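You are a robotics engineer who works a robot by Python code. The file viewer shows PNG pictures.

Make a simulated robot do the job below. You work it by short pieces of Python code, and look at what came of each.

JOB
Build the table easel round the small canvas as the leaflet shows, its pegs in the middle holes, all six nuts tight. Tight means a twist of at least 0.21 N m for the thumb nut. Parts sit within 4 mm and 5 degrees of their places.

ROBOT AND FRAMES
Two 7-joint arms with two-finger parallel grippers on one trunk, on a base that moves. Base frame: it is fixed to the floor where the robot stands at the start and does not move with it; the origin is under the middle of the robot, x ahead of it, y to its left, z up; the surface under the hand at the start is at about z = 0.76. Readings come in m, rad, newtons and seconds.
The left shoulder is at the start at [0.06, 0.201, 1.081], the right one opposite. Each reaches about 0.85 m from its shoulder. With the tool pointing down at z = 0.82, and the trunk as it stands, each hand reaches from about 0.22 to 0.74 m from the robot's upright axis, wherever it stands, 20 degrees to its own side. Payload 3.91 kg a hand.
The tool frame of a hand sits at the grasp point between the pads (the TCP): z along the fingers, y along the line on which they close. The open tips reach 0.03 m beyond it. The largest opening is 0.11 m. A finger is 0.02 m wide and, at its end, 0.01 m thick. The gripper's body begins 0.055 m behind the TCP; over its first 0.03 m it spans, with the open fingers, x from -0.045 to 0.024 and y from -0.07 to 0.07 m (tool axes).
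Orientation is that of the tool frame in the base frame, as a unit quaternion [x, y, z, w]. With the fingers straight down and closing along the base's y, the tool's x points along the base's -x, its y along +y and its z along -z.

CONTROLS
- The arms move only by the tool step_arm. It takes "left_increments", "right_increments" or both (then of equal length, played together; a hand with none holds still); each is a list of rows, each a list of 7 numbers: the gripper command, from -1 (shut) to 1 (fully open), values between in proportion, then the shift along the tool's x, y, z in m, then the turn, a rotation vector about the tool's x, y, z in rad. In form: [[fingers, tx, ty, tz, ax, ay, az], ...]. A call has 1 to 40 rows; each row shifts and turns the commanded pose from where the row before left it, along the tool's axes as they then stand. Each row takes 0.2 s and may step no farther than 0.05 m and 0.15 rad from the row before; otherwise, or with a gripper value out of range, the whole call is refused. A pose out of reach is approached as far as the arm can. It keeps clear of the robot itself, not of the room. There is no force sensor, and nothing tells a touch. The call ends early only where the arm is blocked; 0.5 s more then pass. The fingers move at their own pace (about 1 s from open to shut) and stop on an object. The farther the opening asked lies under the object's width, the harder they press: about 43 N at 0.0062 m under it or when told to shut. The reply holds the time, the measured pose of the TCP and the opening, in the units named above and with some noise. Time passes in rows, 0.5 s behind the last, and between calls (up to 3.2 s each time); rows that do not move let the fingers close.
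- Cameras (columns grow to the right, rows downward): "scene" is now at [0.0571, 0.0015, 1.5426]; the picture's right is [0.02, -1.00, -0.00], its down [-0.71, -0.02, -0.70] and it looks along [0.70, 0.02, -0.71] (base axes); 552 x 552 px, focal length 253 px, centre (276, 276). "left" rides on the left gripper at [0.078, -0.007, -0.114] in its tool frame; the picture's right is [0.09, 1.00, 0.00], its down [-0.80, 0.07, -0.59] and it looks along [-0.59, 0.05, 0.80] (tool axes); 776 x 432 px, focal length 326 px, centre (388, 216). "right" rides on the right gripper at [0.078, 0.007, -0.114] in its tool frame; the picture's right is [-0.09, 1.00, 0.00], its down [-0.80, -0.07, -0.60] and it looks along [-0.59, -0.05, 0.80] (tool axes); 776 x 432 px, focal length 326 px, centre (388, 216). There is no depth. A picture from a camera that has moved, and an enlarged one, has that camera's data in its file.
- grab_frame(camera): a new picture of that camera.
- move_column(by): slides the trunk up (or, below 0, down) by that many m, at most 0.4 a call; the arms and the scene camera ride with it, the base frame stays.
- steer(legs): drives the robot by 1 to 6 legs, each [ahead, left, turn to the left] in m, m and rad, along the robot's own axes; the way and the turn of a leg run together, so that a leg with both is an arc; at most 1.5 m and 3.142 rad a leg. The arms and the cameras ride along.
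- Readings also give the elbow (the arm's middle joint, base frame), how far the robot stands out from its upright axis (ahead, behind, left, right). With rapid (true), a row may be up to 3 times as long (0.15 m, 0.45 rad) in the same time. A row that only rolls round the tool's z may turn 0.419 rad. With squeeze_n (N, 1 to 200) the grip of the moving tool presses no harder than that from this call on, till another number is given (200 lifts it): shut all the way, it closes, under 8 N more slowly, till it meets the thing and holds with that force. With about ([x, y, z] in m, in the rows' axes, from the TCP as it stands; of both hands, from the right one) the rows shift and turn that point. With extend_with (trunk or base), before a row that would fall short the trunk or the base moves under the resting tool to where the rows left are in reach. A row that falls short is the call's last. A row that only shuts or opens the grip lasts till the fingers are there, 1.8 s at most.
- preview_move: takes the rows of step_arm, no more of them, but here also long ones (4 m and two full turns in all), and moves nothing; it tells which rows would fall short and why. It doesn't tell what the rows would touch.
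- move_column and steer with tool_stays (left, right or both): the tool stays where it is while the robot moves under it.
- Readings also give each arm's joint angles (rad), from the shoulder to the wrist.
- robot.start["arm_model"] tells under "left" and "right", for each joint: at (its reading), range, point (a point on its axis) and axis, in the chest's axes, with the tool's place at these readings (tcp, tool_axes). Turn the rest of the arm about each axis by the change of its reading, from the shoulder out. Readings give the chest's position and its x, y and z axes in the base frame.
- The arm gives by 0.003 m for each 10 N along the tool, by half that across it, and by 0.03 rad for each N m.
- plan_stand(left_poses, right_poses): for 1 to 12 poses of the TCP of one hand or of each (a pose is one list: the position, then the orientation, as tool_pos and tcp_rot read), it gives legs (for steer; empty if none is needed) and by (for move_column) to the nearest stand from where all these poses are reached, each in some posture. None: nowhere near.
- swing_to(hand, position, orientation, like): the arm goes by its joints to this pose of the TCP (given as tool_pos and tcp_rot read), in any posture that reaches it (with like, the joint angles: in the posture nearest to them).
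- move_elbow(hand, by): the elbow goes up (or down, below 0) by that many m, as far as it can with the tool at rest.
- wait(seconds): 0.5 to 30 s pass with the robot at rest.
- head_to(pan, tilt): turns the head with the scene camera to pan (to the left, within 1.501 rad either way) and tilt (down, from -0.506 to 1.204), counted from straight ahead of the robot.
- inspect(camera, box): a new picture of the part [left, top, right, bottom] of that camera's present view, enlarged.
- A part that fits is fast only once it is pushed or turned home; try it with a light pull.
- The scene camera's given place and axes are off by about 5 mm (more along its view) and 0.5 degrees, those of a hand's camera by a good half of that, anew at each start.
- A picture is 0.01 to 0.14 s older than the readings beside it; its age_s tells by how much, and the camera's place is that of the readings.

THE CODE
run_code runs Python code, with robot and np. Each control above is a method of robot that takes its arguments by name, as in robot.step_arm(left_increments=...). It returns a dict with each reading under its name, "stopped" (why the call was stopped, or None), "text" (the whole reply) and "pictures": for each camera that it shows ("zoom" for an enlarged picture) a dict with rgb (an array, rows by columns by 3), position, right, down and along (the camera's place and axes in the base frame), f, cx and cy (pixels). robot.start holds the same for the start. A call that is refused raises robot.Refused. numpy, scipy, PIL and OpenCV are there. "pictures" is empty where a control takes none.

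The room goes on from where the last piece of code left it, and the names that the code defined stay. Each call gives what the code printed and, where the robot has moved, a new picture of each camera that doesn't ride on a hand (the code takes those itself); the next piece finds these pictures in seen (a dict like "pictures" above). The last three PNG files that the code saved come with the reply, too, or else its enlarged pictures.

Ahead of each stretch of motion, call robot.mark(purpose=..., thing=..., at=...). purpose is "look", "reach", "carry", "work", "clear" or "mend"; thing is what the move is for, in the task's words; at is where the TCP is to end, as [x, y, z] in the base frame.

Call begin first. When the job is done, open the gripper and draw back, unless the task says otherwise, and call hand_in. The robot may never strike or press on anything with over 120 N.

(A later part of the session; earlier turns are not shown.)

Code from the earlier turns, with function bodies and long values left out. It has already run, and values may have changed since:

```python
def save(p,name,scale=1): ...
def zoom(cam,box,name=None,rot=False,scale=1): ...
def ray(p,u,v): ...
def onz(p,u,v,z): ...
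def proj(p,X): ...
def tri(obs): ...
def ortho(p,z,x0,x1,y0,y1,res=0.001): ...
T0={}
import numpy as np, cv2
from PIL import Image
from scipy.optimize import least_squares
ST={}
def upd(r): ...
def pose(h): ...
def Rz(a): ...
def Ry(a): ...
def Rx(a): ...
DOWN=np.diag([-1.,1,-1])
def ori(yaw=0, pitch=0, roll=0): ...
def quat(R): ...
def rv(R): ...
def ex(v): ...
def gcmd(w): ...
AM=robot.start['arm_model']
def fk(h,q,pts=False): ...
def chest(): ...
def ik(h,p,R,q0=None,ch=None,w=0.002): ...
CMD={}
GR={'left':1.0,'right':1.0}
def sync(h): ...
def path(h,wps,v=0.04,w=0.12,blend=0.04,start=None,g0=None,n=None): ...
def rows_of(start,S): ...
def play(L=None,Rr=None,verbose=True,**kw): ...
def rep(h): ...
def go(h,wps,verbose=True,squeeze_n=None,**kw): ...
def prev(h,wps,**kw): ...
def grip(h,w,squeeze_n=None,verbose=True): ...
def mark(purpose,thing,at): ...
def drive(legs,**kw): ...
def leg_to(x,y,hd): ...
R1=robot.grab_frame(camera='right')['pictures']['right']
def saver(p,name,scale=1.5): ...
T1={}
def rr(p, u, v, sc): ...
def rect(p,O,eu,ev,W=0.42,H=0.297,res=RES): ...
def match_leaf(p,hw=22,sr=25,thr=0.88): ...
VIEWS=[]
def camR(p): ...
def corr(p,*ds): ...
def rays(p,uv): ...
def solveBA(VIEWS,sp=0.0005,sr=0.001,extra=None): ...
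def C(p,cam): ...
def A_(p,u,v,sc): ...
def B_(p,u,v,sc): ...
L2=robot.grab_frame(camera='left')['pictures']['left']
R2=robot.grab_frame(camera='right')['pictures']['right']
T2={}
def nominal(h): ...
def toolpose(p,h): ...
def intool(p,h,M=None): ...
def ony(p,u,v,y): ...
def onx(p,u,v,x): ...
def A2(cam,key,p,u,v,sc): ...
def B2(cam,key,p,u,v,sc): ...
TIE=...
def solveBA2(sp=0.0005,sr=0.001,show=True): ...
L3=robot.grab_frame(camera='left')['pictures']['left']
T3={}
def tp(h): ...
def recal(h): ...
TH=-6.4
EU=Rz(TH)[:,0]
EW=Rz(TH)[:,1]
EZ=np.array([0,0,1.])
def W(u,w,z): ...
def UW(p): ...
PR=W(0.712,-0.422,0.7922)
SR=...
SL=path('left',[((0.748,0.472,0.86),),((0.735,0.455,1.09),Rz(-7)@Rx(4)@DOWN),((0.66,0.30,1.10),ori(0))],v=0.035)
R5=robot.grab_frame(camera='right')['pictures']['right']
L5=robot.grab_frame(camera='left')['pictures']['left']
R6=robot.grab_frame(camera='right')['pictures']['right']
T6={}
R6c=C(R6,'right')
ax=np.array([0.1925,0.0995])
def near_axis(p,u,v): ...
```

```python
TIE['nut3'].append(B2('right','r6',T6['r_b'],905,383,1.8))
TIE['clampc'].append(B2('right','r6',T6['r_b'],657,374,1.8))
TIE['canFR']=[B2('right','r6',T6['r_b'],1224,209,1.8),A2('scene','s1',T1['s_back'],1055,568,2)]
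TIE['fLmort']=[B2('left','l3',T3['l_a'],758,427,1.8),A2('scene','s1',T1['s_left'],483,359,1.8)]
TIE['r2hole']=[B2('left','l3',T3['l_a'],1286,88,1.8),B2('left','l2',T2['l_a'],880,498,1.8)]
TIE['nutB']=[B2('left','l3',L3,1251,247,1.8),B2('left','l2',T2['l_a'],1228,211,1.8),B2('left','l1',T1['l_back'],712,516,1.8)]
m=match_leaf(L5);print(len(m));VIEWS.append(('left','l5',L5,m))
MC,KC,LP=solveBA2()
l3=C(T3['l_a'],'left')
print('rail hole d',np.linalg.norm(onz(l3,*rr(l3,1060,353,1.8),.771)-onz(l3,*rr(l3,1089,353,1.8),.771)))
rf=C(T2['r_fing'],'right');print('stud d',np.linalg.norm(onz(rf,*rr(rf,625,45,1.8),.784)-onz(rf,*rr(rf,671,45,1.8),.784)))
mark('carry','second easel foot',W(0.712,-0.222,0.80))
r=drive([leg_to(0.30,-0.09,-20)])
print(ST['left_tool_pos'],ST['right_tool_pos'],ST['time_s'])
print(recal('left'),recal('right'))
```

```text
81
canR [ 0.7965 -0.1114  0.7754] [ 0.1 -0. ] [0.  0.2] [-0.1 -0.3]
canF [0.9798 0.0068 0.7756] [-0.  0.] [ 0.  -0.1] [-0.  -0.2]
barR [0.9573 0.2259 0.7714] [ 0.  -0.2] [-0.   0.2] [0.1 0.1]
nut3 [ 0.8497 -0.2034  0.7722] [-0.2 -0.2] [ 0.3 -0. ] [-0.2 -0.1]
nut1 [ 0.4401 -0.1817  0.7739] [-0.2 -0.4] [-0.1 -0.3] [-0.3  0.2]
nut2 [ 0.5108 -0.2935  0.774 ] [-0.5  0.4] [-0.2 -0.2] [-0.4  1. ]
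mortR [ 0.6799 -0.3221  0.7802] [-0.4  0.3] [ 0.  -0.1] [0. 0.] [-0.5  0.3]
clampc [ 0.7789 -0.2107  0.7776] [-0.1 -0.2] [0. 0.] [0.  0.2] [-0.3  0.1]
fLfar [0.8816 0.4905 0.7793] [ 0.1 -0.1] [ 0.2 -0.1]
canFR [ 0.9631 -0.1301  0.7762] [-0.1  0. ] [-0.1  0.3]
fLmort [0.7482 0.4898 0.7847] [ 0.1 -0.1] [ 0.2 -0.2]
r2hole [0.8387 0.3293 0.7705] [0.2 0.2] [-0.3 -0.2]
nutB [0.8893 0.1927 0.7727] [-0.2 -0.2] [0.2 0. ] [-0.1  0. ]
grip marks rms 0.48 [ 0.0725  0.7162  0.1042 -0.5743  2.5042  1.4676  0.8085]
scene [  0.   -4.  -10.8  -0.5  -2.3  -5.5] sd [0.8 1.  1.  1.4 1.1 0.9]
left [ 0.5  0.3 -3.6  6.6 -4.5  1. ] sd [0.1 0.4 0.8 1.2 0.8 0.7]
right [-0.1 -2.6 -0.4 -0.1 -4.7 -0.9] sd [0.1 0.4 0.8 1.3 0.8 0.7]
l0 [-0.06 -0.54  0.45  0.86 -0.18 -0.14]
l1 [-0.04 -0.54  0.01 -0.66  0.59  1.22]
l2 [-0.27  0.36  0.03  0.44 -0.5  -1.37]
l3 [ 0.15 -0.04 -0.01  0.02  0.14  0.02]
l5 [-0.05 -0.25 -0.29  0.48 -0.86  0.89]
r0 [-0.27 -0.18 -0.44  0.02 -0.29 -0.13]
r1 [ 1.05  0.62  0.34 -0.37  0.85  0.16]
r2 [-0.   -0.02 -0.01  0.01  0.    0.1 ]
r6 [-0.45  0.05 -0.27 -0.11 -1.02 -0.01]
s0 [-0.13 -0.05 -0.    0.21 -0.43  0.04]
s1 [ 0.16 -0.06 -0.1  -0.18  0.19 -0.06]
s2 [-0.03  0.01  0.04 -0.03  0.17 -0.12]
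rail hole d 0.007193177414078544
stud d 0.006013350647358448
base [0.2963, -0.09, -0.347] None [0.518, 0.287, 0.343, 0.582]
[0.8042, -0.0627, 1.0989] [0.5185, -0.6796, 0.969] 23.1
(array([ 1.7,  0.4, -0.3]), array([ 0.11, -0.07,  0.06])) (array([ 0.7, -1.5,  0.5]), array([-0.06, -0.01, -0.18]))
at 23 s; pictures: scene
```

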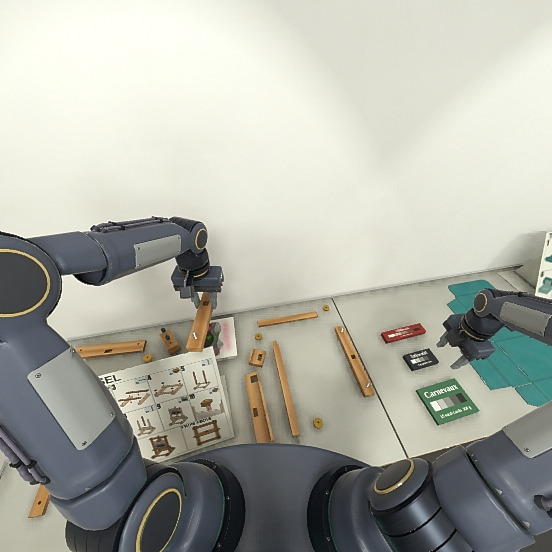

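```python
lib2=r'''
from scipy.ndimage import map_coordinates, gaussian_filter
def woodmap(p):
    if '_wm' not in p:
        a=np.asarray(p['rgb']).astype(np.float32)
        p['_wm']=gaussian_filter(a[...,0]-a[...,2],0.6); p['_lum']=gaussian_filter(a.mean(2),0.6)
    return p['_wm']
def box_edges(c,R,dims):
    """12 edges with the normals of their two faces"""
    E=[];h=np.array(dims)/2
    for ax in range(3):
        a,b=(ax+1)%3,(ax+2)%3
        for sa in(-1,1):
            for sb in(-1,1):
                m=np.zeros(3);m[a]=sa*h[a];m[b]=sb*h[b];d=np.zeros(3);d[ax]=h[ax]
                E.append((c+R@(m-d),c+R@(m+d),sa*R[:,a],sb*R[:,b]))
    return E
def sil_samples(p,boxes,step=5,inner=False):
    o=np.array(p['position']);H,Wd=p['rgb'].shape[:2];out=[]
    for bi,(c,R,dims) in enumerate(boxes):
        for ei,(A,B,n1,n2) in enumerate(box_edges(c,R,dims)):
            v1,v2=n1@(o-A)>0,n2@(o-A)>0
            if v1==v2 and not(inner and v1): continue
            ts=np.linspace(0.03,0.97,400);P=A+np.outer(ts,B-A)
            ok=(P-o)@np.array(p['along'])>0.02;uv=proj(p,P)
            ok&=(uv[:,0]>8)&(uv[:,0]<Wd-8)&(uv[:,1]>8)&(uv[:,1]<H-8)
            last=None
            for t,u,k in zip(ts,uv,ok):
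                if k and(last is None or np.linalg.norm(u-last)>=step): out.append((bi,ei,t,v1==v2));last=u
    return out
def fit_boxes(pics,model,x0,sig,radii=(14,7,3,2),show=None,inner=False,minc=25,verbose=True):
    """model(x)->list of (centre,R,dims); sig: prior sd of x"""
    x0=np.array(x0,float);x=x0.copy();sig=np.array(sig,float)
    for rad in radii:
        bx=model(x);ED=[box_edges(*b) for b in bx];OBS=[]
        for p in pics:
            wm=woodmap(p);ob=[]
            for bi,ei,t,inn in sil_samples(p,bx,inner=inner):
                A,B,n1,n2=ED[bi][ei];P=A+t*(B-A);u=proj(p,P);d=proj(p,P+1e-3*(B-A))-u;d/=np.linalg.norm(d);n=np.array([-d[1],d[0]])
                if n@(proj(p,P-1e-3*(n1+n2))-u)>0: n=-n
                s=np.arange(-rad-4,rad+4.01,0.25)
                def prof(im): return np.mean([map_coordinates(im,[(u[1]+s*n[1]+k*d[1])-0.5,(u[0]+s*n[0]+k*d[0])-0.5],order=1,mode='nearest') for k in(-1.5,0,1.5)],0)
                if inn:
                    if rad>4: continue
                    pr=prof(p['_lum']);g=np.abs(np.gradient(pr))
                    if prof(wm).min()<25: continue
                else: pr=prof(wm);g=-np.gradient(pr)
                g=gaussian_filter(g,1.5);gi=g.copy();gi[np.abs(s)>rad]=-1e9;j=int(np.argmax(gi))
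                if abs(s[j])>=rad: continue
                a,b=pr[j-14:j-8].mean(),pr[j+9:j+15].mean()
                if inn:
                    if abs(a-b)<8: continue
                elif a-b<minc or b>0.55*a: continue
                w=np.clip(g[j-6:j+7]-0.4*g[j],0,None);sj=(w@s[j-6:j+7])/w.sum()
                ob.append((bi,ei,t,*n,*(u+sj*n)))
            OBS.append(np.array(ob).reshape(-1,7))
        def f(y,parts=False):
            E=np.array([[(e[0],e[1]) for e in box_edges(*b)] for b in model(y)]);r=[]
            for p,ob in zip(pics,OBS):
                if len(ob)==0: r.append(np.zeros(0));continue
                e=E[ob[:,0].astype(int),ob[:,1].astype(int)];P=e[:,0]+ob[:,2:3]*(e[:,1]-e[:,0])
                r.append(((proj(p,P)-ob[:,5:7])*ob[:,3:5]).sum(1))
            if parts: return r
            return np.r_[np.concatenate(r),2*(y-x0)/sig]
        s=least_squares(f,x,x_scale=sig,loss='soft_l1' if rad>4 else 'cauchy',f_scale=0.7);x=s.x
    rs=f(x,True)
    if verbose: print('fit n',[len(r) for r in rs],'med px',[round(float(np.median(np.abs(r))),2) if len(r) else None for r in rs])
    if show:
        ims=[]
        for p,ob in zip(pics,OBS):
            im=cv2.resize(np.asarray(p['rgb']).astype(np.uint8),None,fx=1.5,fy=1.5,interpolation=cv2.INTER_CUBIC)
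            for b in model(x):
                for A,B,_,_ in box_edges(*b):
                    P=A+np.outer(np.linspace(0,1,30),B-A);P=P[(P-p['position'])@np.array(p['along'])>0.02]
                    if len(P)>1: cv2.polylines(im,[(proj(p,P)*1.5*16-8).astype(np.int32)],False,(0,0,255),1,cv2.LINE_AA,4)
            for o in ob: cv2.circle(im,(int(o[5]*1.5),int(o[6]*1.5)),1,(255,0,0),-1)
            if im.shape[1]>im.shape[0]: im=im[::-1,::-1]
            ims.append(im)
        Hh=max(i.shape[0] for i in ims)
        Image.fromarray(np.hstack([np.pad(i,((0,Hh-i.shape[0]),(0,0),(0,0))) for i in ims])).save(show)
    return x
def frame(cam): return robot.grab_frame(camera=cam)['pictures'][cam]
def look(cam,pts,name=None,pad=12,minw=None,scale=1.8,raw=False):
    """enlarged, calibrated picture round 3D points"""
    p=C(frame(cam),cam);uv=proj(p,np.atleast_2d(pts));H,Wd=p['rgb'].shape[:2]
    lo,hi=uv.min(0)-pad,uv.max(0)+pad;c=(lo+hi)/2
    w=max(hi[0]-lo[0],(hi[1]-lo[1])*Wd/H,minw or Wd/6);w=min(w,Wd);h=w*H/Wd
    c=np.clip(c,[w/2,h/2],[Wd-w/2,H-h/2])
    z=zoom(cam,[c[0]-w/2,c[1]-h/2,c[0]+w/2,c[1]+h/2],name,rot=cam!='scene',scale=scale)
    q=C(z,cam);q['cam']=cam;q['raw']=z;q['sc']=scale;return q
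def px(q,u,v):
    """pixel of a saved look() picture -> (pic,u,v)"""
    return (q,u/q['sc'],v/q['sc']) if q['cam']=='scene' else (q,*rr(q,u,v,q['sc']))
def topx(q,P):
    uv=proj(q,P);H,Wd=q['rgb'].shape[:2]
    return (uv*q['sc'] if q['cam']=='scene' else (np.array([Wd,H])-uv)*q['sc']).round(1)
def draw(q,name,pts=(),segs=(),boxes=()):
    im=np.asarray(q['rgb']).astype(np.uint8)
    if q['cam']!='scene': im=im[::-1,::-1]
    im=cv2.resize(np.ascontiguousarray(im),None,fx=q['sc'],fy=q['sc'],interpolation=cv2.INTER_CUBIC)
    segs=list(segs)+[(e[0],e[1]) for b in boxes for e in box_edges(*b)]
    for A,B in segs:
        P=np.array(A)+np.outer(np.linspace(0,1,30),np.array(B)-np.array(A));P=P[(P-q['position'])@np.array(q['along'])>0.02]
        if len(P)>1: cv2.polylines(im,[(topx(q,P)*16-8).astype(np.int32)],False,(0,0,255),1,cv2.LINE_AA,4)
    for P in pts:
        u=topx(q,P);cv2.drawMarker(im,(int(u[0]),int(u[1])),(255,0,0),cv2.MARKER_CROSS,14,1)
    Image.fromarray(im).save(name)
def flat(x,dims,z0): return (np.array([x[0],x[1],z0+dims[2]/2]),Rz(x[2]),dims)
'''
open('lib2.py','w').write(lib2); exec(lib2)
ZT=0.759
sF=look('scene',[W(0.58,-0.422,0.77),W(0.85,-0.422,0.77)])
s6=C(T6['s_foot'],'scene')
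x=fit_boxes([sF,s6],lambda x:[flat(x,x[3:6],ZT)],[0.6615,-0.499,-6.4,0.26,0.034,0.021],[.005,.005,2,.005,.002,.002],show='a.png',inner=True);print(x,UW([x[0],x[1],0]))
x=fit_boxes([C(T1['s_right'],'scene'),C(T0['r_mid'],'right'),C(R2,'right'),C(R1,'right')],lambda x:[flat(x,x[3:6],x[6])],[0.68,-0.322,-6.4,0.26,0.034,0.021,ZT],[.005,.005,2,.005,.002,.002,.002],inner=True);print(x)
x=fit_boxes([C(T3['l_a'],'left'),C(T1['s_left'],'scene'),C(T2['l_a'],'left')],lambda x:[flat(x,x[3:6],x[6])],[0.7505,0.4908,-7,0.26,0.034,0.021,ZT],[.005,.005,2,.005,.002,.002,.002],inner=True);print(x)
x=fit_boxes([C(T3['l_a'],'left'),C(T1['s_left'],'scene'),C(L2,'left')],lambda x:[flat(x,x[3:6],ZT)],[0.666,0.423,-7.8,0.25,0.028,0.012],[.005,.005,2,.005,.002,.002],inner=True,show='b.png');print('rail1',x)
x=fit_boxes([C(T2['l_a'],'left'),C(T2['l_b'],'left'),C(L3,'left')],lambda x:[flat(x,x[3:6],ZT)],[0.825,0.23,82,0.25,0.028,0.012],[.005,.005,2,.005,.002,.002],inner=True);print('rail2',x)
```

```text
fit n [265, 211] med px [0.08, 0.19]
[ 0.6609 -0.4986 -6.1617  0.2589  0.0335  0.0206] [ 0.7123 -0.4218  0.    ]
fit n [103, 67, 95, 87] med px [0.19, 0.88, 0.08, 0.95]
[ 0.6781 -0.3218 -6.3006  0.2617  0.0337  0.0145  0.7654]
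fit n [142, 153, 36] med px [0.22, 0.15, 1.03]
[ 0.7505  0.491  -7.4804  0.2564  0.03    0.0268  0.7567]
fit n [103, 159, 24] med px [0.28, 0.59, 1.23]
rail1 [ 0.6644  0.4223 -8.2756  0.248   0.029   0.0139]
fit n [133, 50, 37] med px [0.02, 0.02, 0.13]
rail2 [ 0.8263  0.231  81.9934  0.2494  0.0262  0.0117]
at 23 s; pictures: a.png
```

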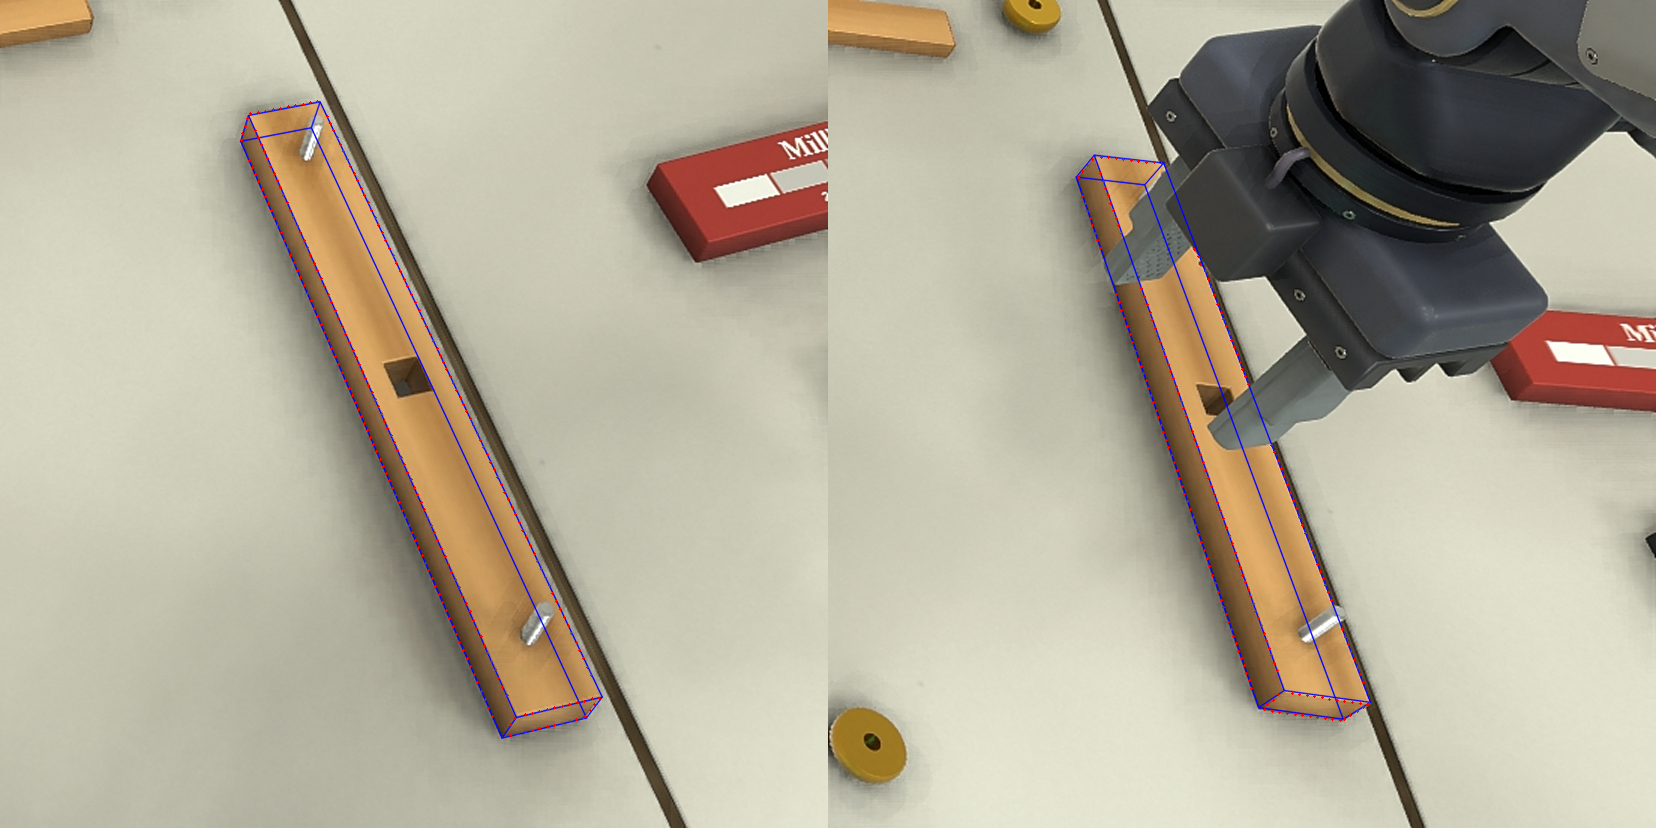

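```python
def hole(p,u,v,r=12,show=False):
    """centre of a dark round hole in wood near own pixel u,v"""
    a=np.asarray(p['rgb']).astype(np.float32)[...,0]
    k=8;x0,y0=int(u-r),int(v-r);sub=cv2.resize(a[max(y0,0):y0+2*r,max(x0,0):x0+2*r],None,fx=k,fy=k,interpolation=cv2.INTER_CUBIC)
    thr=0.72*np.median(np.r_[sub[0],sub[-1],sub[:,0],sub[:,-1]])
    n,lab=cv2.connectedComponents((sub<thr).astype(np.uint8));c=lab[int((v-max(y0,0))*k),int((u-max(x0,0))*k)]
    if c==0: c=1+np.argmax([(lab==i).sum() for i in range(1,n)])
    cs=max(cv2.findContours((lab==c).astype(np.uint8),cv2.RETR_EXTERNAL,cv2.CHAIN_APPROX_NONE)[0],key=len)
    (cx,cy),ax,an=cv2.fitEllipse(cv2.convexHull(cs) if len(cv2.convexHull(cs))>8 else cs)
    return max(x0,0)+(cx+.5)/k,max(y0,0)+(cy+.5)/k
la=C(T2['l_a'],'left');lb2=C(T2['l_b'],'left');lb=C(T1['l_back'],'left');sb=C(T1['s_back'],'scene');sb2=C(T2['s_back'],'scene')
h1=onz(la,*hole(la,*rr(la,880,498,1.8)),.771);h2=onz(lb2,*hole(lb2,*rr(lb2,440,718,1.8)),.771);print('rail2',h1,h2,np.linalg.norm(h1-h2))
h1=onz(lb,*hole(lb,*rr(lb,164,261,1.8)),.771);h2=onz(lb,*hole(lb,*rr(lb,639,366,1.8)),.771);print('bar',h1,h2,np.linalg.norm(h1-h2))
h1=onz(sb,*hole(sb,105/2,510/2,8),.771);h2=onz(sb,*hole(sb,431/2,567/2,8),.771);print('bar',h1,h2,np.linalg.norm(h1-h2))
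sB=look('scene',[[0.95,0.22,.771],[1.0,0.43,.771]])
h1,h2=[onz(sB,*hole(sB,*proj(sB,h),10),.771) for h in(h1,h2)];print('bar',h1,h2,np.linalg.norm(h1-h2))
l3=C(T3['l_a'],'left');sl1=C(T1['s_left'],'scene')
h1=onz(l3,*hole(l3,*rr(l3,1074,353,1.8),14),.771);h2=onz(sl1,*hole(sl1,484/1.8,837/1.8),.771);print('rail1',h1,h2,np.linalg.norm(h1-h2))
# foot in the left hand
FD=(0.2595,0.0338,0.021)
z=zoom('left',[280,0,500,260]);q=intool(z,'left');qf=intool(frame('left'),'left')
xin=fit_boxes([q,qf],lambda x:[(x[:3],ex(x[3:6]),FD)],[0,0,0.028,0,0,0],[.004,.001,.004,.02,.02,.02],inner=True);print(xin)
print([onz(intool(L5,'left'),*rr(L5,u,v,1.5),xin[2]-0.0105)*1000 for u,v in((561,349),(606,351),(558,392),(605,394))])
F1=np.array([0.6609,-0.4986,0]);FH=-6.2
P2=F1+Rz(FH)@[0,0.1995,0]
mark('carry','second easel foot',P2+[0,0,0.80])
r=go('left',[((0.76,-0.22,1.09),ori(-10)),(P2+[0,0,0.87],ori(FH))],v=0.035)
L7=frame('left');saver(L7,'a.png',1.8);print(toolpose(L7,'left'))
```

```text
rail2 [0.8383 0.3299 0.771 ] [0.8106 0.1325 0.771 ] 0.19937243043518874
bar [0.9948 0.4218 0.771 ] [0.9574 0.2255 0.771 ] 0.1999161720520129
bar [0.9958 0.4225 0.771 ] [0.9579 0.226  0.771 ] 0.2000587803439061
bar [0.9974 0.4229 0.771 ] [0.9592 0.2261 0.771 ] 0.20047105017162187
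rail1 [0.7636 0.4081 0.771 ] [0.5667 0.4372 0.771 ] 0.19905876467068034
fit n [135, 85] med px [0.17, 0.13]
[ 0.     -0.      0.0298  0.0001  0.016   0.003 ]
[array([-8.678 ,  7.5698, 19.3426]), array([-9.1721, -7.4402, 19.3426]), array([ 7.4263,  6.7541, 19.3426]), array([ 6.869 , -8.0075, 19.3426])]
left pos [ 0.6799 -0.299   0.8699] err mm [-2.5459  1.2669 -0.1   ] rot err deg [-0.22  0.13  0.13] gap 0.0333 q [-0.63  1.17 -0.12  1.57 -0.31  0.62  1.09] elb [ 0.614 -0.125  1.329] t 26.3
(array([ 0.6814, -0.2981,  0.8708]), array([[-0.9944,  0.1053, -0.0008],
       [ 0.1053,  0.9944, -0.0024],
       [ 0.0005, -0.0025, -1.    ]]))
at 26 s; pictures: scene, a.png
```

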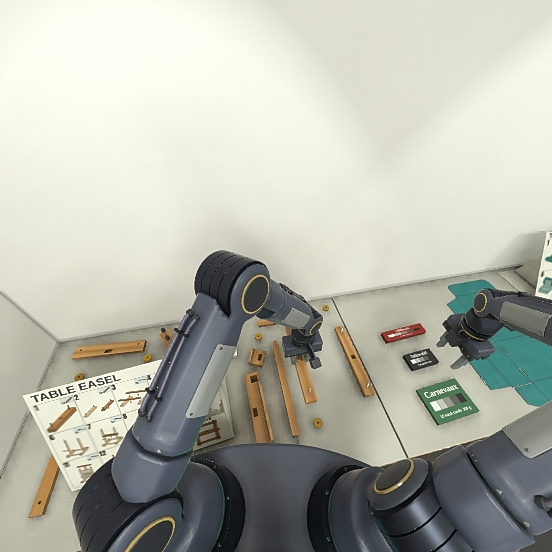

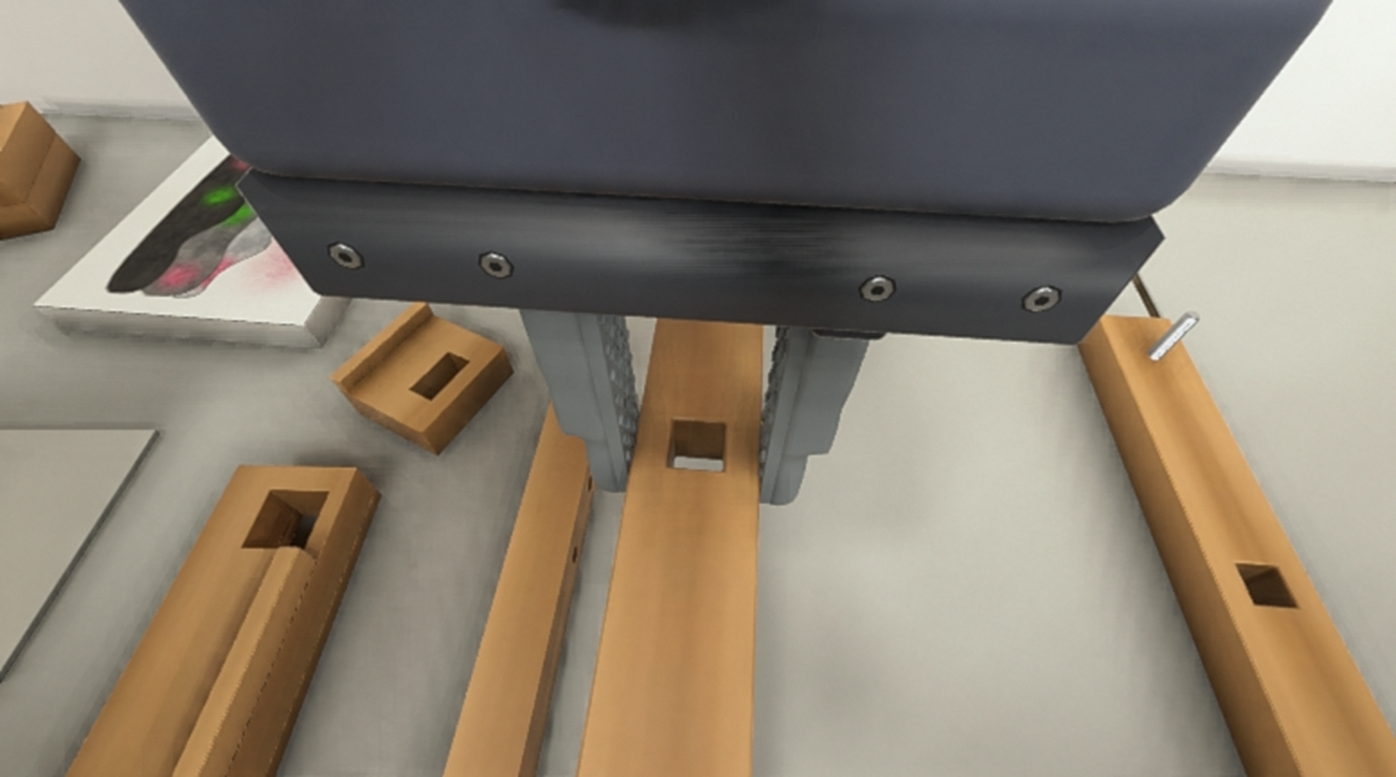

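```python
q1=look('left',[F1+[0,0,.77],F1+Rz(FH)@[0.13,0,.78],F1+Rz(FH)@[-0.04,0,.77]])
x=fit_boxes([q1],lambda x:[flat(x,FD,ZT)],[*F1[:2],FH],[.005,.005,2],inner=True);print('first foot by left cam',x,onz(C(L7,'left'),*rr(L7,1267,585,1.8),.78))
TinF=(np.array([-0.0009,0,0.0298]),ex(xin[3:6]))
def tool_for(objp,objR,Tin):
    R=objR@Tin[1].T;return objp-R@Tin[0],R
def goto_true(h,p,R):
    """commanded pose that should give the true pose p,R, from the present offset"""
    a,A=tp(h);return p+(CMD[h][0]-a),CMD[h][1]@A.T@R
P2=F1+Rz(FH)@[0,0.200,0]
pT,RT=tool_for(P2+[0,0,ZT+0.0105+0.004],Rz(FH)@DOWN,TinF)
pc,Rc=goto_true('left',pT,RT)
r=go('left',[(pc,Rc)],v=0.025)
L8=frame('left');saver(L8,'a.png',1.8);a,A=toolpose(L8,'left');print((a-pT)*1000,np.degrees(rv(A@RT.T)))
sF=look('scene',[W(0.58,-0.422,0.77),W(0.85,-0.422,0.77),W(0.58,-0.2,0.77)])
x=fit_boxes([sF],lambda x:[flat(x[:3],FD,ZT),flat(x[3:],FD,ZT+0.004)],[*F1[:2],FH,*P2[:2],FH],[.005,.005,2]*2,show='b.png',inner=True);print(x,Rz(-x[2])@[x[3]-x[0],x[4]-x[1],0])
```

```text
fit n [230] med px [0.32]
first foot by left cam [ 0.6631 -0.5    -5.6213] [ 0.6632 -0.5004  0.78  ]
left pos [ 0.6805 -0.2995  0.8018] err mm [-1.6755  2.3038 -0.6373] rot err deg [0.14 0.03 0.23] gap 0.0333 q [-0.62  1.34 -0.15  1.5  -0.32  0.51  1.12] elb [ 0.62  -0.156  1.279] t 27.8
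[ 1.0725 -1.0394 -1.786 ] [ 0.3593 -0.1025  0.0017]
fit n [335] med px [0.28]
[ 0.6611 -0.4985 -6.1785  0.6803 -0.2997 -6.3377] [-0.0022  0.1997  0.    ]
at 28 s; pictures: scene, a.png, b.png
```

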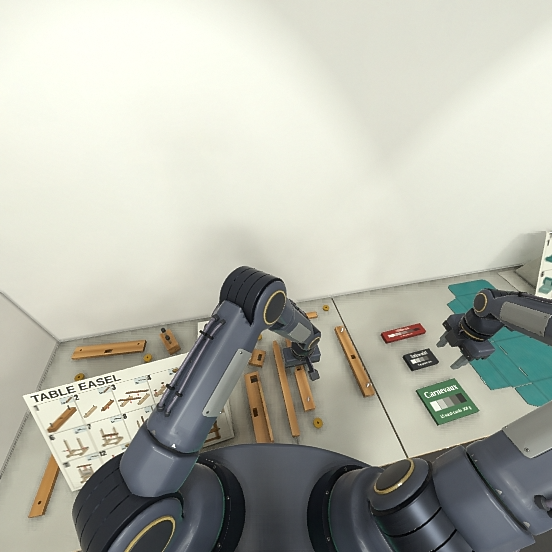

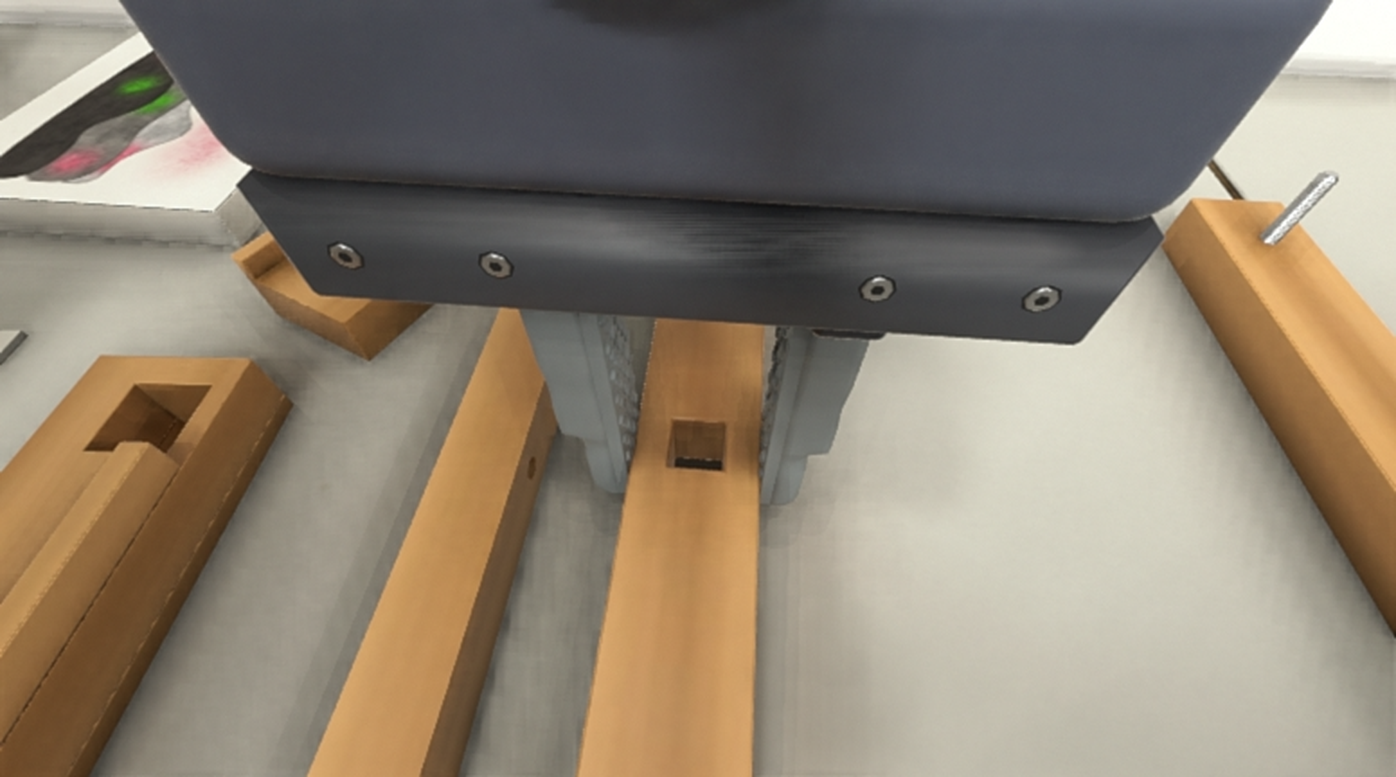

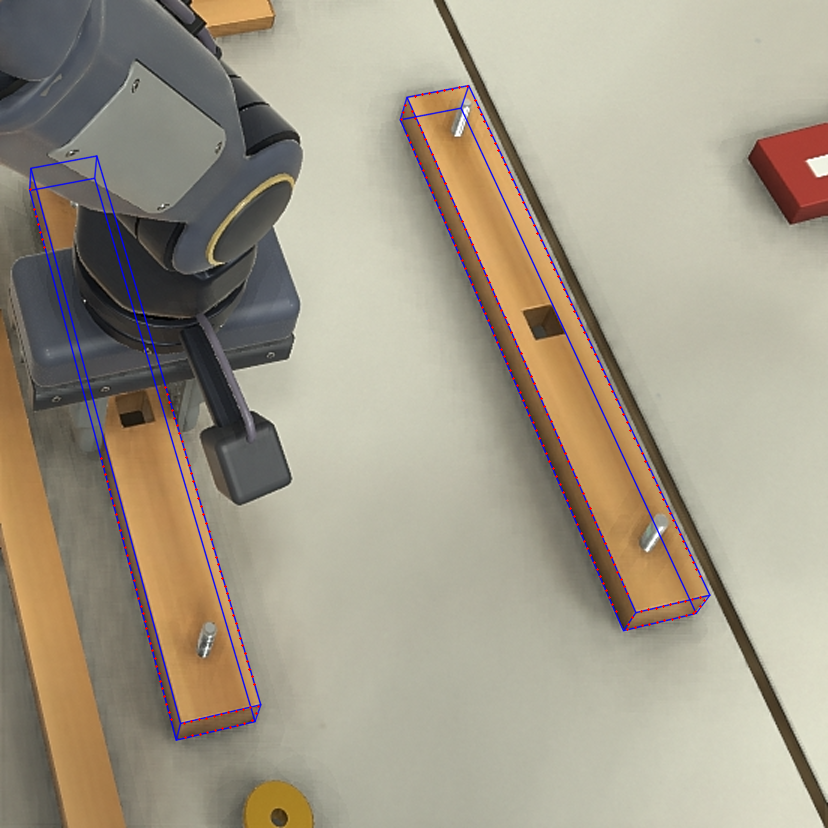

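```python
def nudge(h,d=(0,0,0),rot=(0,0,0),about=None,n=2,g=None,verbose=False,**kw):
    p,R=CMD[h];Q=ex(np.radians(rot));c=p if about is None else np.array(about)
    return go(h,[(c+Q@(p-c)+np.array(d),Q@R,g)],blend=0,n=n,verbose=verbose,**kw)
r=nudge('left',EU*0.0015+EW*0.0006-EZ*0.0035,(0,0,0.15))
sF=look('scene',[W(0.58,-0.422,0.77),W(0.85,-0.422,0.77),W(0.58,-0.2,0.77)])
x=fit_boxes([sF],lambda x:[flat(x[:3],FD,ZT),flat(x[3:],FD,ZT)],[*F1[:2],FH,*P2[:2],FH],[.005,.005,2]*2,inner=True);print(x,Rz(-x[2])@[x[3]-x[0],x[4]-x[1],0])
print(tp('left')[0],CMD['left'][0])
z=zoom('left',[280,0,500,260],'a.png',rot=True,scale=1.5);q=intool(z,'left');qf=intool(frame('left'),'left')
print(fit_boxes([q,qf],lambda x:[(x[:3],ex(x[3:6]),FD)],[0,0,0.029,0,0,0],[.004,.001,.004,.02,.02,.02],inner=True))
q=look('scene',[W(0.58,-0.222,0.77),W(0.58,-0.422,0.77),W(0.61,-0.422,0.81)],'b.png')
```

```text
fit n [333] med px [0.29]
[ 0.6612 -0.4985 -6.1731  0.682  -0.2992 -6.2013] [-0.0007  0.2003  0.    ]
[ 0.6836 -0.2993  0.7987] [ 0.6837 -0.3014  0.7989]
fit n [139, 87] med px [0.12, 0.05]
[ 0.     -0.      0.029  -0.0002  0.0086  0.0034]
at 28 s; pictures: scene, a.png, b.png
```

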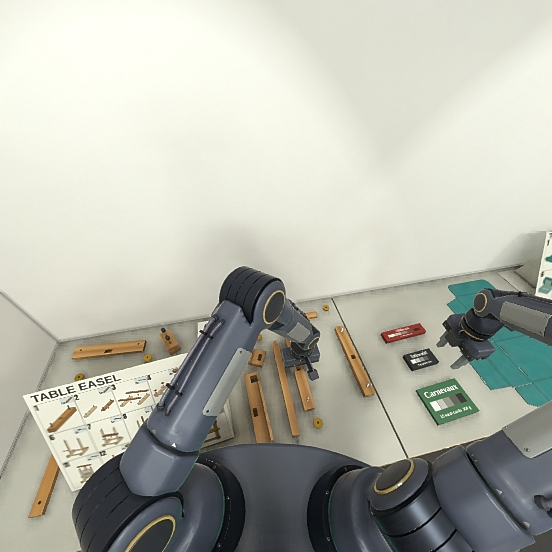

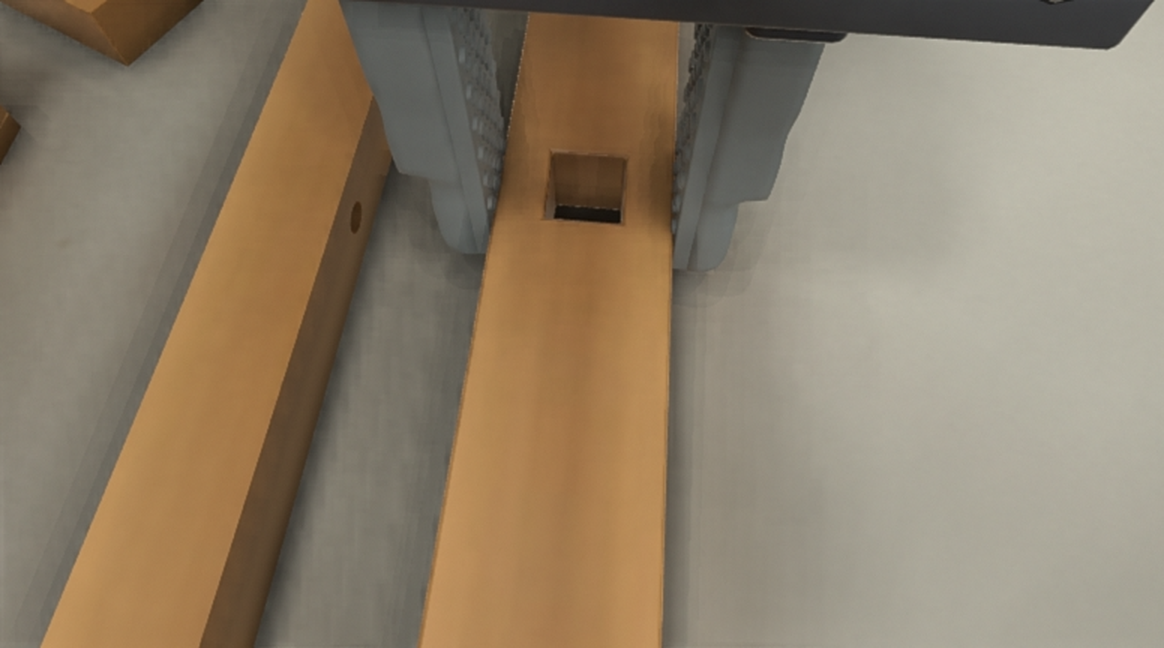

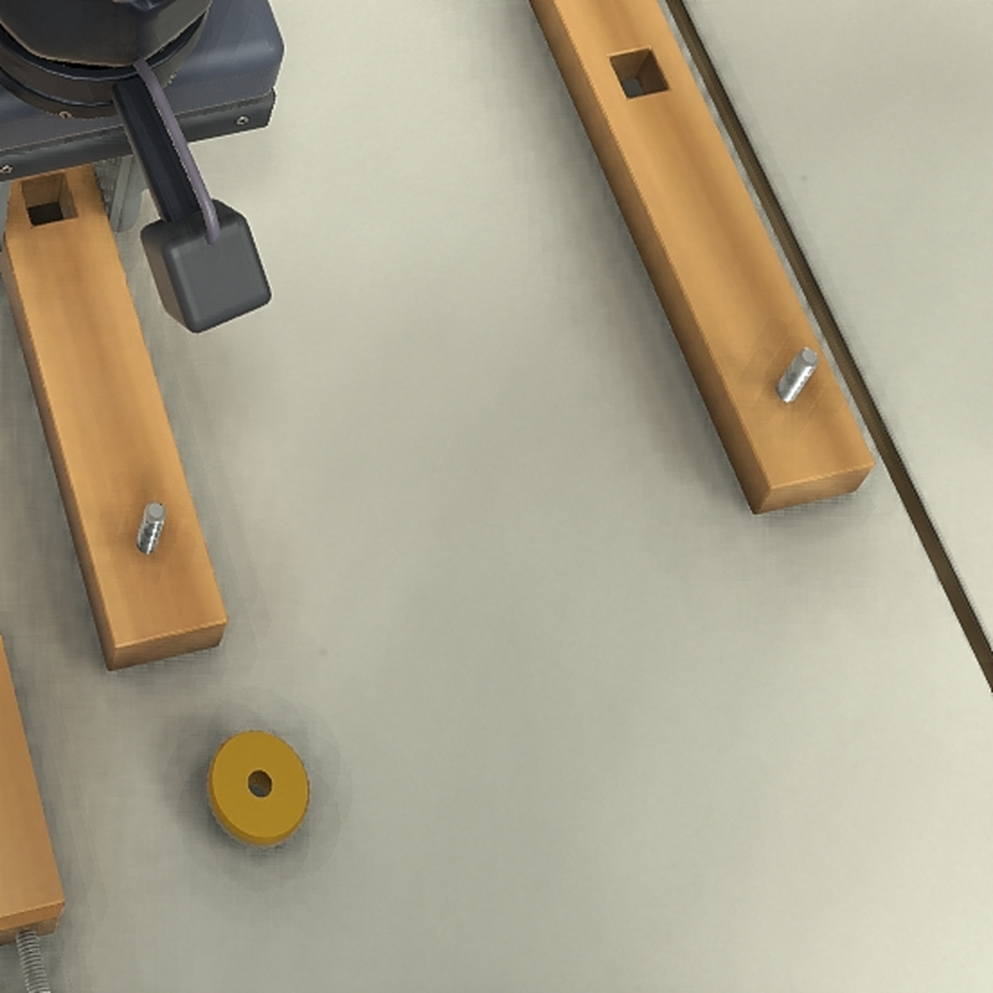

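```python
lib3=r'''
LO=np.array([0.5715,0.3675,0.760]);LU=np.array([-0.033,-0.9995,0.]);LV=np.array([0.500,-0.0165,0.866]);LN=np.cross(LU,LV)
def d_box(P,c,R,h):
    q=np.abs((np.atleast_2d(P)-c)@R)-h;return np.linalg.norm(np.maximum(q,0),axis=1)+np.minimum(q.max(1),0)
OBST={'leaflet':(LO+0.21*LU+0.15*LV,np.array([LU,LV,LN]).T,np.array([0.21,0.151,0.003])),
 'prop':(np.array([0.69,0.155,0.85]),Rz(-1.9),np.array([0.04,0.15,0.09])),
 'wallL':(np.array([1.0648,0.5105,1.0])+EW*0.5,Rz(TH),np.array([3,0.5,2])),
 'wallB':(np.array([1.0648,0.5105,1.0])+EU*0.5,Rz(TH),np.array([0.5,3,2])),
 'table':(W(0.70,-0.3,0.70),Rz(TH),np.array([0.30,1.0,0.059]))}
def hand_pts(h,p,R,gap):
    S=[]
    for s in(-1,1):
        for z in(0.026,0.01): S+=[(x,s*(gap/2+0.004),z,0.004) for x in(-0.0055,0.0055)]
        for z in(-0.005,-0.025,-0.045): S+=[(x,s*(gap/2+0.008),z,0.008) for x in(-0.003,0.003)]
        S+=[(x,s*(gap/2+0.007),-0.063,0.008) for x in(-0.015,0.015)]
    for z in(-0.063,-0.085,-0.107):
        S+=[(x,y,z,0.008) for x in(-0.018,0.018) for y in(-0.047,-0.024,0,0.024,0.047)]
    S+=[(-0.035,y,z,0.01) for y in(-0.008,0.008) for z in(-0.07,-0.1)]
    S+=[(0.087,-0.007 if h=='left' else 0.007,-0.126,0.022),(0.055,0,-0.135,0.014),(0,0,-0.15,0.046)]
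    S=np.array(S);return p+S[:,:3]@R.T,S[:,3]
def arm_pts(P):
    sh,el,wr=P[1],P[3],P[5];t=np.linspace(0,1,9)[:,None]
    return np.vstack([sh+t*(el-sh),el+t*(wr-el)]),np.r_[np.full(9,0.068),0.068,0.06,0.058,0.055,0.05,0.046,0.044,0.046,0.052]
def simulate(h,S,q0=None,ch=None,gap=None,obst=None,held=None,every=1,quiet=False):
    q=np.array(ST[h+'_joint angles'] if q0 is None else q0,float);best={};worst=0;qs=[];rg=np.array(AM[h]['range']);pts=[]
    ob=dict(OBST);ob.update(obst or {})
    for i,(p,R,g) in enumerate(S):
        if i%every and i<len(S)-1: continue
        q,e1,e2,P=ik(h,p,R,q,ch);worst=max(worst,e1,e2*0.3);qs.append(q)
        parts={'arm':arm_pts(P),'hand':hand_pts(h,p,R,gap if gap else (g+1)*0.055)}
        if held is not None: parts['held']=(p+np.array(held)[:,:3]@R.T,np.array(held)[:,3])
        pts.append((np.vstack([v[0] for v in parts.values()]),np.concatenate([v[1] for v in parts.values()])))
        for pn,(X,r) in parts.items():
            for n,b in ob.items():
                d=float((d_box(X,*b)-r).min())
                if d<best.get((pn,n),(9,))[0]: best[(pn,n)]=(d,i)
    qs=np.array(qs);mg=np.minimum(qs-rg[:,0],rg[:,1]-qs).min(0)
    if not quiet: print(h,'n',len(S),'ik err',round(worst,4),'q end',q.round(2),'min margin',mg.round(2),'elb',P[3].round(3),'| near:',{k[0]+'-'+k[1]:(round(v[0]*1000),v[1]) for k,v in best.items() if v[0]<0.045})
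    simulate.pts=pts;simulate.best=best;simulate.worst=worst;simulate.mg=mg
    return q
def both_clear(A,B):
    n=max(len(A),len(B));o=[]
    for i in range(n):
        (X,r),(Y,s)=A[min(i,len(A)-1)],B[min(i,len(B)-1)]
        o.append((np.linalg.norm(X[:,None]-Y[None],axis=2)-r[:,None]-s[None]).min())
    return round(min(o)*1000),int(np.argmin(o))
def chest_at(x,y,hd,z=None): return np.array([x,y,ST['chest position'][2] if z is None else z]),Rz(hd)
def ride(p,R,frm,to):
    """where a pose goes when the base goes from frm to to (x,y,heading deg)"""
    Q=Rz(to[2]-frm[2]);return Q@(np.array(p)-[frm[0],frm[1],0])+[to[0],to[1],0],Q@R
def base(): x,y,h=ST['robot x, y, heading'];return (x,y,np.degrees(h))
def hold(h,n): return [(CMD[h][0],CMD[h][1],GR[h])]*n
def drive_to(x,y,hd,**kw):
    r=drive([leg_to(x,y,hd)],**kw)
    for h in('left','right'):
        p,R=tp(h);a,A=CMD[h];CMD[h]=(0.65*p+0.35*a,R@ex(0.35*rv(R.T@A)))
    return r
'''
open('lib3.py','w').write(lib3); exec(lib3)
print(d_box([0.7203,0.3638,1.0212],*OBST['leaflet']),d_box(LP,*OBST['leaflet']).mean())
FETCH=(0.33,0.12,0);B0=base()
hl=ride((0.62,0.44,1.09),ori(-8),FETCH,B0);hr=ride((0.81,0.17,1.09),ori(82),FETCH,B0);print(hl[0],hr[0])
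GR_=dict(GR)
SL=path('left',[(CMD['left'][0]+[0,0,0.10],),((0.68,-0.2,1.08),),(hl[0],hl[1],gcmd(0.05))],g0=gcmd(0.046))
SR=hold('right',6)+path('right',[(hr[0],hr[1],gcmd(0.05))])
ql=simulate('left',SL);A=simulate.pts;qr=simulate('right',SR);print(both_clear(A,simulate.pts))
ch=chest_at(*FETCH)
RL1=Rz(-8.2)@Rx(-7)@DOWN
s=path('left',[((0.621,0.432,0.795),RL1)],start=((0.62,0.44,1.09),ori(-8)),g0=gcmd(0.05));simulate('left',s,ql,ch);A=simulate.pts
s=path('right',[((0.820,0.186,0.792),ori(82))],start=((0.81,0.17,1.09),ori(82)),g0=gcmd(0.05));simulate('right',s,qr,ch);print(both_clear(A,simulate.pts))
```

```text
[0.0012] 0.0027860928064356383
[0.6777 0.1125 1.09  ] [ 0.7646 -0.206   1.09  ]
left n 18 ik err 0.0 q end [-0.23 -0.11 -0.44  2.18 -0.46  1.03 -0.12] min margin [1.59 0.73 2.12 0.46 2.41 0.97 1.9 ] elb [0.427 0.208 1.455] | near: {'hand-leaflet': (34, 11), 'hand-table': (20, 0)}
right n 22 ik err 0.0 q end [-0.32  0.88  0.48  1.32 -0.66  1.32 -0.47] min margin [1.34 1.18 2.08 0.81 2.17 0.69 1.06] elb [ 0.517 -0.379  1.372] | near: {}
(222, 21)
left n 10 ik err 0.0 q end [ 0.41  0.88 -0.26  2.16 -0.25  0.01 -0.46] min margin [1.84 1.18 2.05 0.35 2.41 1.02 2.55] elb [0.627 0.493 1.308] | near: {'arm-wallL': (-2, 9), 'hand-leaflet': (17, 9), 'hand-table': (3, 9)}
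right n 10 ik err 0.0 q end [-0.27  1.45  0.27  1.25 -0.89  0.81 -0.36] min margin [1.93 0.61 2.09 1.21 1.97 0.71 2.53] elb [ 0.711 -0.011  1.213] | near: {'arm-leaflet': (38, 9), 'hand-leaflet': (40, 4), 'hand-prop': (30, 6), 'hand-table': (3, 9)}
(214, 9)
at 28 s; pictures: none, as the robot has not moved
```

```python
for FETCH in [(0.31,0.10,12),(0.30,0.08,12),(0.30,0.09,16)]:
    print(FETCH)
    hl=ride((0.62,0.44,1.09),ori(-8),FETCH,B0);hr=ride((0.81,0.17,1.09),ori(82),FETCH,B0);print(hl[0],hr[0])
    SL=path('left',[(CMD['left'][0]+[0,0,0.10],),((0.68,-0.2,1.09),),(hl[0],hl[1],gcmd(0.05))],g0=gcmd(0.046))
    SR=hold('right',4)+path('right',[(hr[0],hr[1],gcmd(0.05))])
    ql=simulate('left',SL);A=simulate.pts;qr=simulate('right',SR);print(both_clear(A,simulate.pts))
    ch=chest_at(*FETCH)
    s=path('left',[((0.621,0.432,0.795),RL1)],start=((0.62,0.44,1.09),ori(-8)),g0=gcmd(0.05));simulate('left',s,ql,ch);A=simulate.pts
    s=path('right',[((0.820,0.186,0.792),ori(82))],start=((0.81,0.17,1.09),ori(82)),g0=gcmd(0.05));simulate('right',s,qr,ch);print(both_clear(A,simulate.pts))
```

```text
(0.31, 0.1, 12)
[0.739  0.0352 1.09  ] [ 0.7577 -0.2944  1.09  ]
left n 16 ik err 0.0 q end [-0.18  0.16 -0.24  1.98 -0.37  1.02 -0.2 ] min margin [1.59 0.73 2.33 0.66 2.49 0.99 1.9 ] elb [0.505 0.161 1.459] | near: {'hand-leaflet': (38, 13), 'hand-table': (21, 0)}
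right n 18 ik err 0.0 q end [-0.17  0.77  0.44  1.39 -0.63  1.29 -0.44] min margin [1.34 1.29 2.12 0.88 2.19 0.72 1.06] elb [ 0.486 -0.421  1.382] | near: {}
(222, 17)
left n 10 ik err 0.0 q end [ 0.2   0.97 -0.21  1.96 -0.34  0.21 -0.33] min margin [2.05 1.09 2.31 0.57 2.5  1.02 2.67] elb [0.567 0.482 1.304] | near: {'arm-wallL': (16, 9), 'hand-leaflet': (17, 9), 'hand-table': (3, 9)}
right n 10 ik err 0.0 q end [-0.11  1.35  0.22  1.32 -0.88  0.76 -0.31] min margin [2.09 0.71 2.13 1.19 1.98 0.74 2.57] elb [ 0.727 -0.007  1.224] | near: {'arm-leaflet': (43, 9), 'hand-leaflet': (40, 4), 'hand-prop': (30, 6), 'hand-table': (3, 9)}
(214, 9)
(0.3, 0.08, 12)
[0.7581 0.0469 1.09  ] [ 0.7768 -0.2827  1.09  ]
left n 17 ik err 0.0 q end [-0.13  0.19 -0.24  1.92 -0.35  1.02 -0.27] min margin [1.59 0.73 2.32 0.7  2.5  0.98 1.9 ] elb [0.516 0.158 1.457] | near: {'hand-leaflet': (39, 13), 'hand-table': (20, 0)}
right n 19 ik err 0.0 q end [-0.21  0.83  0.43  1.3  -0.64  1.32 -0.44] min margin [1.34 1.23 2.12 0.89 2.19 0.69 1.06] elb [ 0.503 -0.41   1.373] | near: {}
(222, 18)
left n 10 ik err 0.0 q end [ 0.25  0.96 -0.19  1.89 -0.3   0.27 -0.41] min margin [2.01 1.1  2.31 0.63 2.51 1.01 2.6 ] elb [0.551 0.472 1.301] | near: {'arm-wallL': (28, 9), 'hand-leaflet': (17, 9), 'hand-table': (3, 9)}
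right n 10 ik err 0.0 q end [-0.14  1.4   0.23  1.23 -0.85  0.8  -0.34] min margin [2.05 0.66 2.14 1.19 2.01 0.71 2.57] elb [ 0.716 -0.013  1.213] | near: {'arm-leaflet': (39, 9), 'hand-leaflet': (40, 4), 'hand-prop': (30, 6), 'hand-table': (3, 9)}
(214, 9)
(0.3, 0.09, 16)
[0.7606 0.0062 1.09  ] [ 0.7563 -0.3239  1.09  ]
left n 16 ik err 0.0 q end [-0.17  0.25 -0.17  1.89 -0.36  1.03 -0.22] min margin [1.59 0.73 2.39 0.74 2.5  0.97 1.9 ] elb [0.531 0.144 1.455] | near: {'hand-leaflet': (42, 13), 'hand-table': (20, 0)}
right n 18 ik err 0.0 q end [-0.12  0.75  0.42  1.4  -0.62  1.28 -0.44] min margin [1.34 1.31 2.13 0.9  2.2  0.72 1.06] elb [ 0.477 -0.432  1.384] | near: {}
(222, 17)
left n 10 ik err 0.0 q end [ 0.16  1.   -0.17  1.87 -0.36  0.29 -0.31] min margin [2.09 1.06 2.37 0.66 2.5  1.   2.69] elb [0.542 0.478 1.299] | near: {'arm-wallL': (23, 9), 'hand-leaflet': (17, 9), 'hand-table': (3, 9)}
right n 10 ik err 0.0 q end [-0.06  1.33  0.21  1.33 -0.87  0.75 -0.31] min margin [2.14 0.73 2.15 1.18 1.99 0.75 2.57] elb [ 0.728 -0.005  1.226] | near: {'arm-leaflet': (43, 9), 'hand-leaflet': (40, 4), 'hand-prop': (30, 6), 'hand-table': (3, 9)}
(214, 9)
at 28 s; pictures: none, as the robot has not moved
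```

```python
FETCH=(0.30,0.07,12);B0=base()
hl=ride((0.615,0.44,1.09),ori(-8),FETCH,B0);hr=ride((0.81,0.17,1.09),ori(82),FETCH,B0)
mark('clear','second easel foot',CMD['left'][0]+[0,0,0.10])
r=grip('left',0.046,verbose=False)
mark('reach','the two cross rails',hl[0])
SL=path('left',[(CMD['left'][0]+[0,0,0.10],),((0.68,-0.2,1.09),),(hl[0],hl[1],gcmd(0.05))])
SR=hold('right',4)+path('right',[(hr[0],hr[1],gcmd(0.05))])
r=play(SL,SR)
sF=look('scene',[W(0.58,-0.422,0.77),W(0.85,-0.422,0.77),W(0.58,-0.2,0.77)],'b.png')
x=fit_boxes([sF],lambda x:[flat(x[:3],FD,ZT),flat(x[3:],FD,ZT)],[*F1[:2],FH,*P2[:2],FH],[.005,.005,2]*2,inner=True);print(x,Rz(-x[2])@[x[3]-x[0],x[4]-x[1],0]);FEET=x
r=drive_to(*FETCH)
print(CMD['left'][0],CMD['right'][0])
mark('reach','the two cross rails',[0.82,0.186,0.88])
SL=path('left',[((0.615,0.443,0.88),RL1)],v=0.03);SR=path('right',[((0.817,0.18,0.88),ori(82))],v=0.03)
simulate('left',SL);simulate('right',SR)
if min(v[0] for v in simulate.best.values())>0.01:
    r=play(SL,SR)
    L9=frame('left');R9=frame('right');saver(L9,'a.png',1.8);saver(R9,'c.png',1.8)
```

```text
left pos [0.7579 0.0595 1.0898] err mm [-1.2009  1.4902 -0.2   ] rot err deg [-0.03  0.25  0.11] gap 0.0493 q [-0.09  0.16 -0.22  1.93 -0.36  1.03 -0.29] elb [0.511 0.165 1.455] t 34.6
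right pos [ 0.781  -0.2727  1.0884] err mm [-1.0785  1.5507 -1.6   ] rot err deg [-0.25  0.26  0.3 ] gap 0.0503 q [-0.24  0.84  0.42  1.29 -0.63  1.32 -0.44] elb [ 0.508 -0.398  1.37 ] t 34.6
fit n [397] med px [0.32]
[ 0.6611 -0.4984 -6.1841  0.6821 -0.2987 -6.157 ] [-0.0006  0.2008  0.    ]
base [0.2978, 0.0699, 0.213] None [0.58, 0.287, 0.373, 0.299]
[0.6123 0.4421 1.0909] [0.8072 0.1738 1.0887]
left n 10 ik err 0.0 q end [ 0.22  0.69 -0.19  1.97 -0.26  0.46 -0.48] min margin [2.03 1.37 2.33 0.65 2.51 0.99 2.53] elb [0.492 0.456 1.369] | near: {'arm-wallL': (40, 9), 'hand-leaflet': (41, 9)}
right n 9 ik err 0.0 q end [-0.17  1.2   0.28  1.33 -0.79  0.92 -0.35] min margin [2.02 0.86 2.16 1.26 2.08 0.71 2.58] elb [ 0.701 -0.039  1.275] | near: {'hand-leaflet': (39, 5), 'hand-prop': (30, 8)}
left pos [0.6147 0.4432 0.8791] err mm [-0.3  0.2 -0.9] rot err deg [ 0.1  -0.05 -0.07] gap 0.0493 q [ 0.22  0.69 -0.2   1.98 -0.26  0.45 -0.49] elb [0.496 0.455 1.371] t 39.8
right pos [0.8188 0.18   0.8808] err mm [1.8 0.  0.8] rot err deg [-0.02 -0.32  0.13] gap 0.0503 q [-0.19  1.19  0.26  1.34 -0.77  0.9  -0.35] elb [ 0.701 -0.039  1.283] t 39.8
at 40 s; pictures: scene, b.png, a.png, c.png
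```

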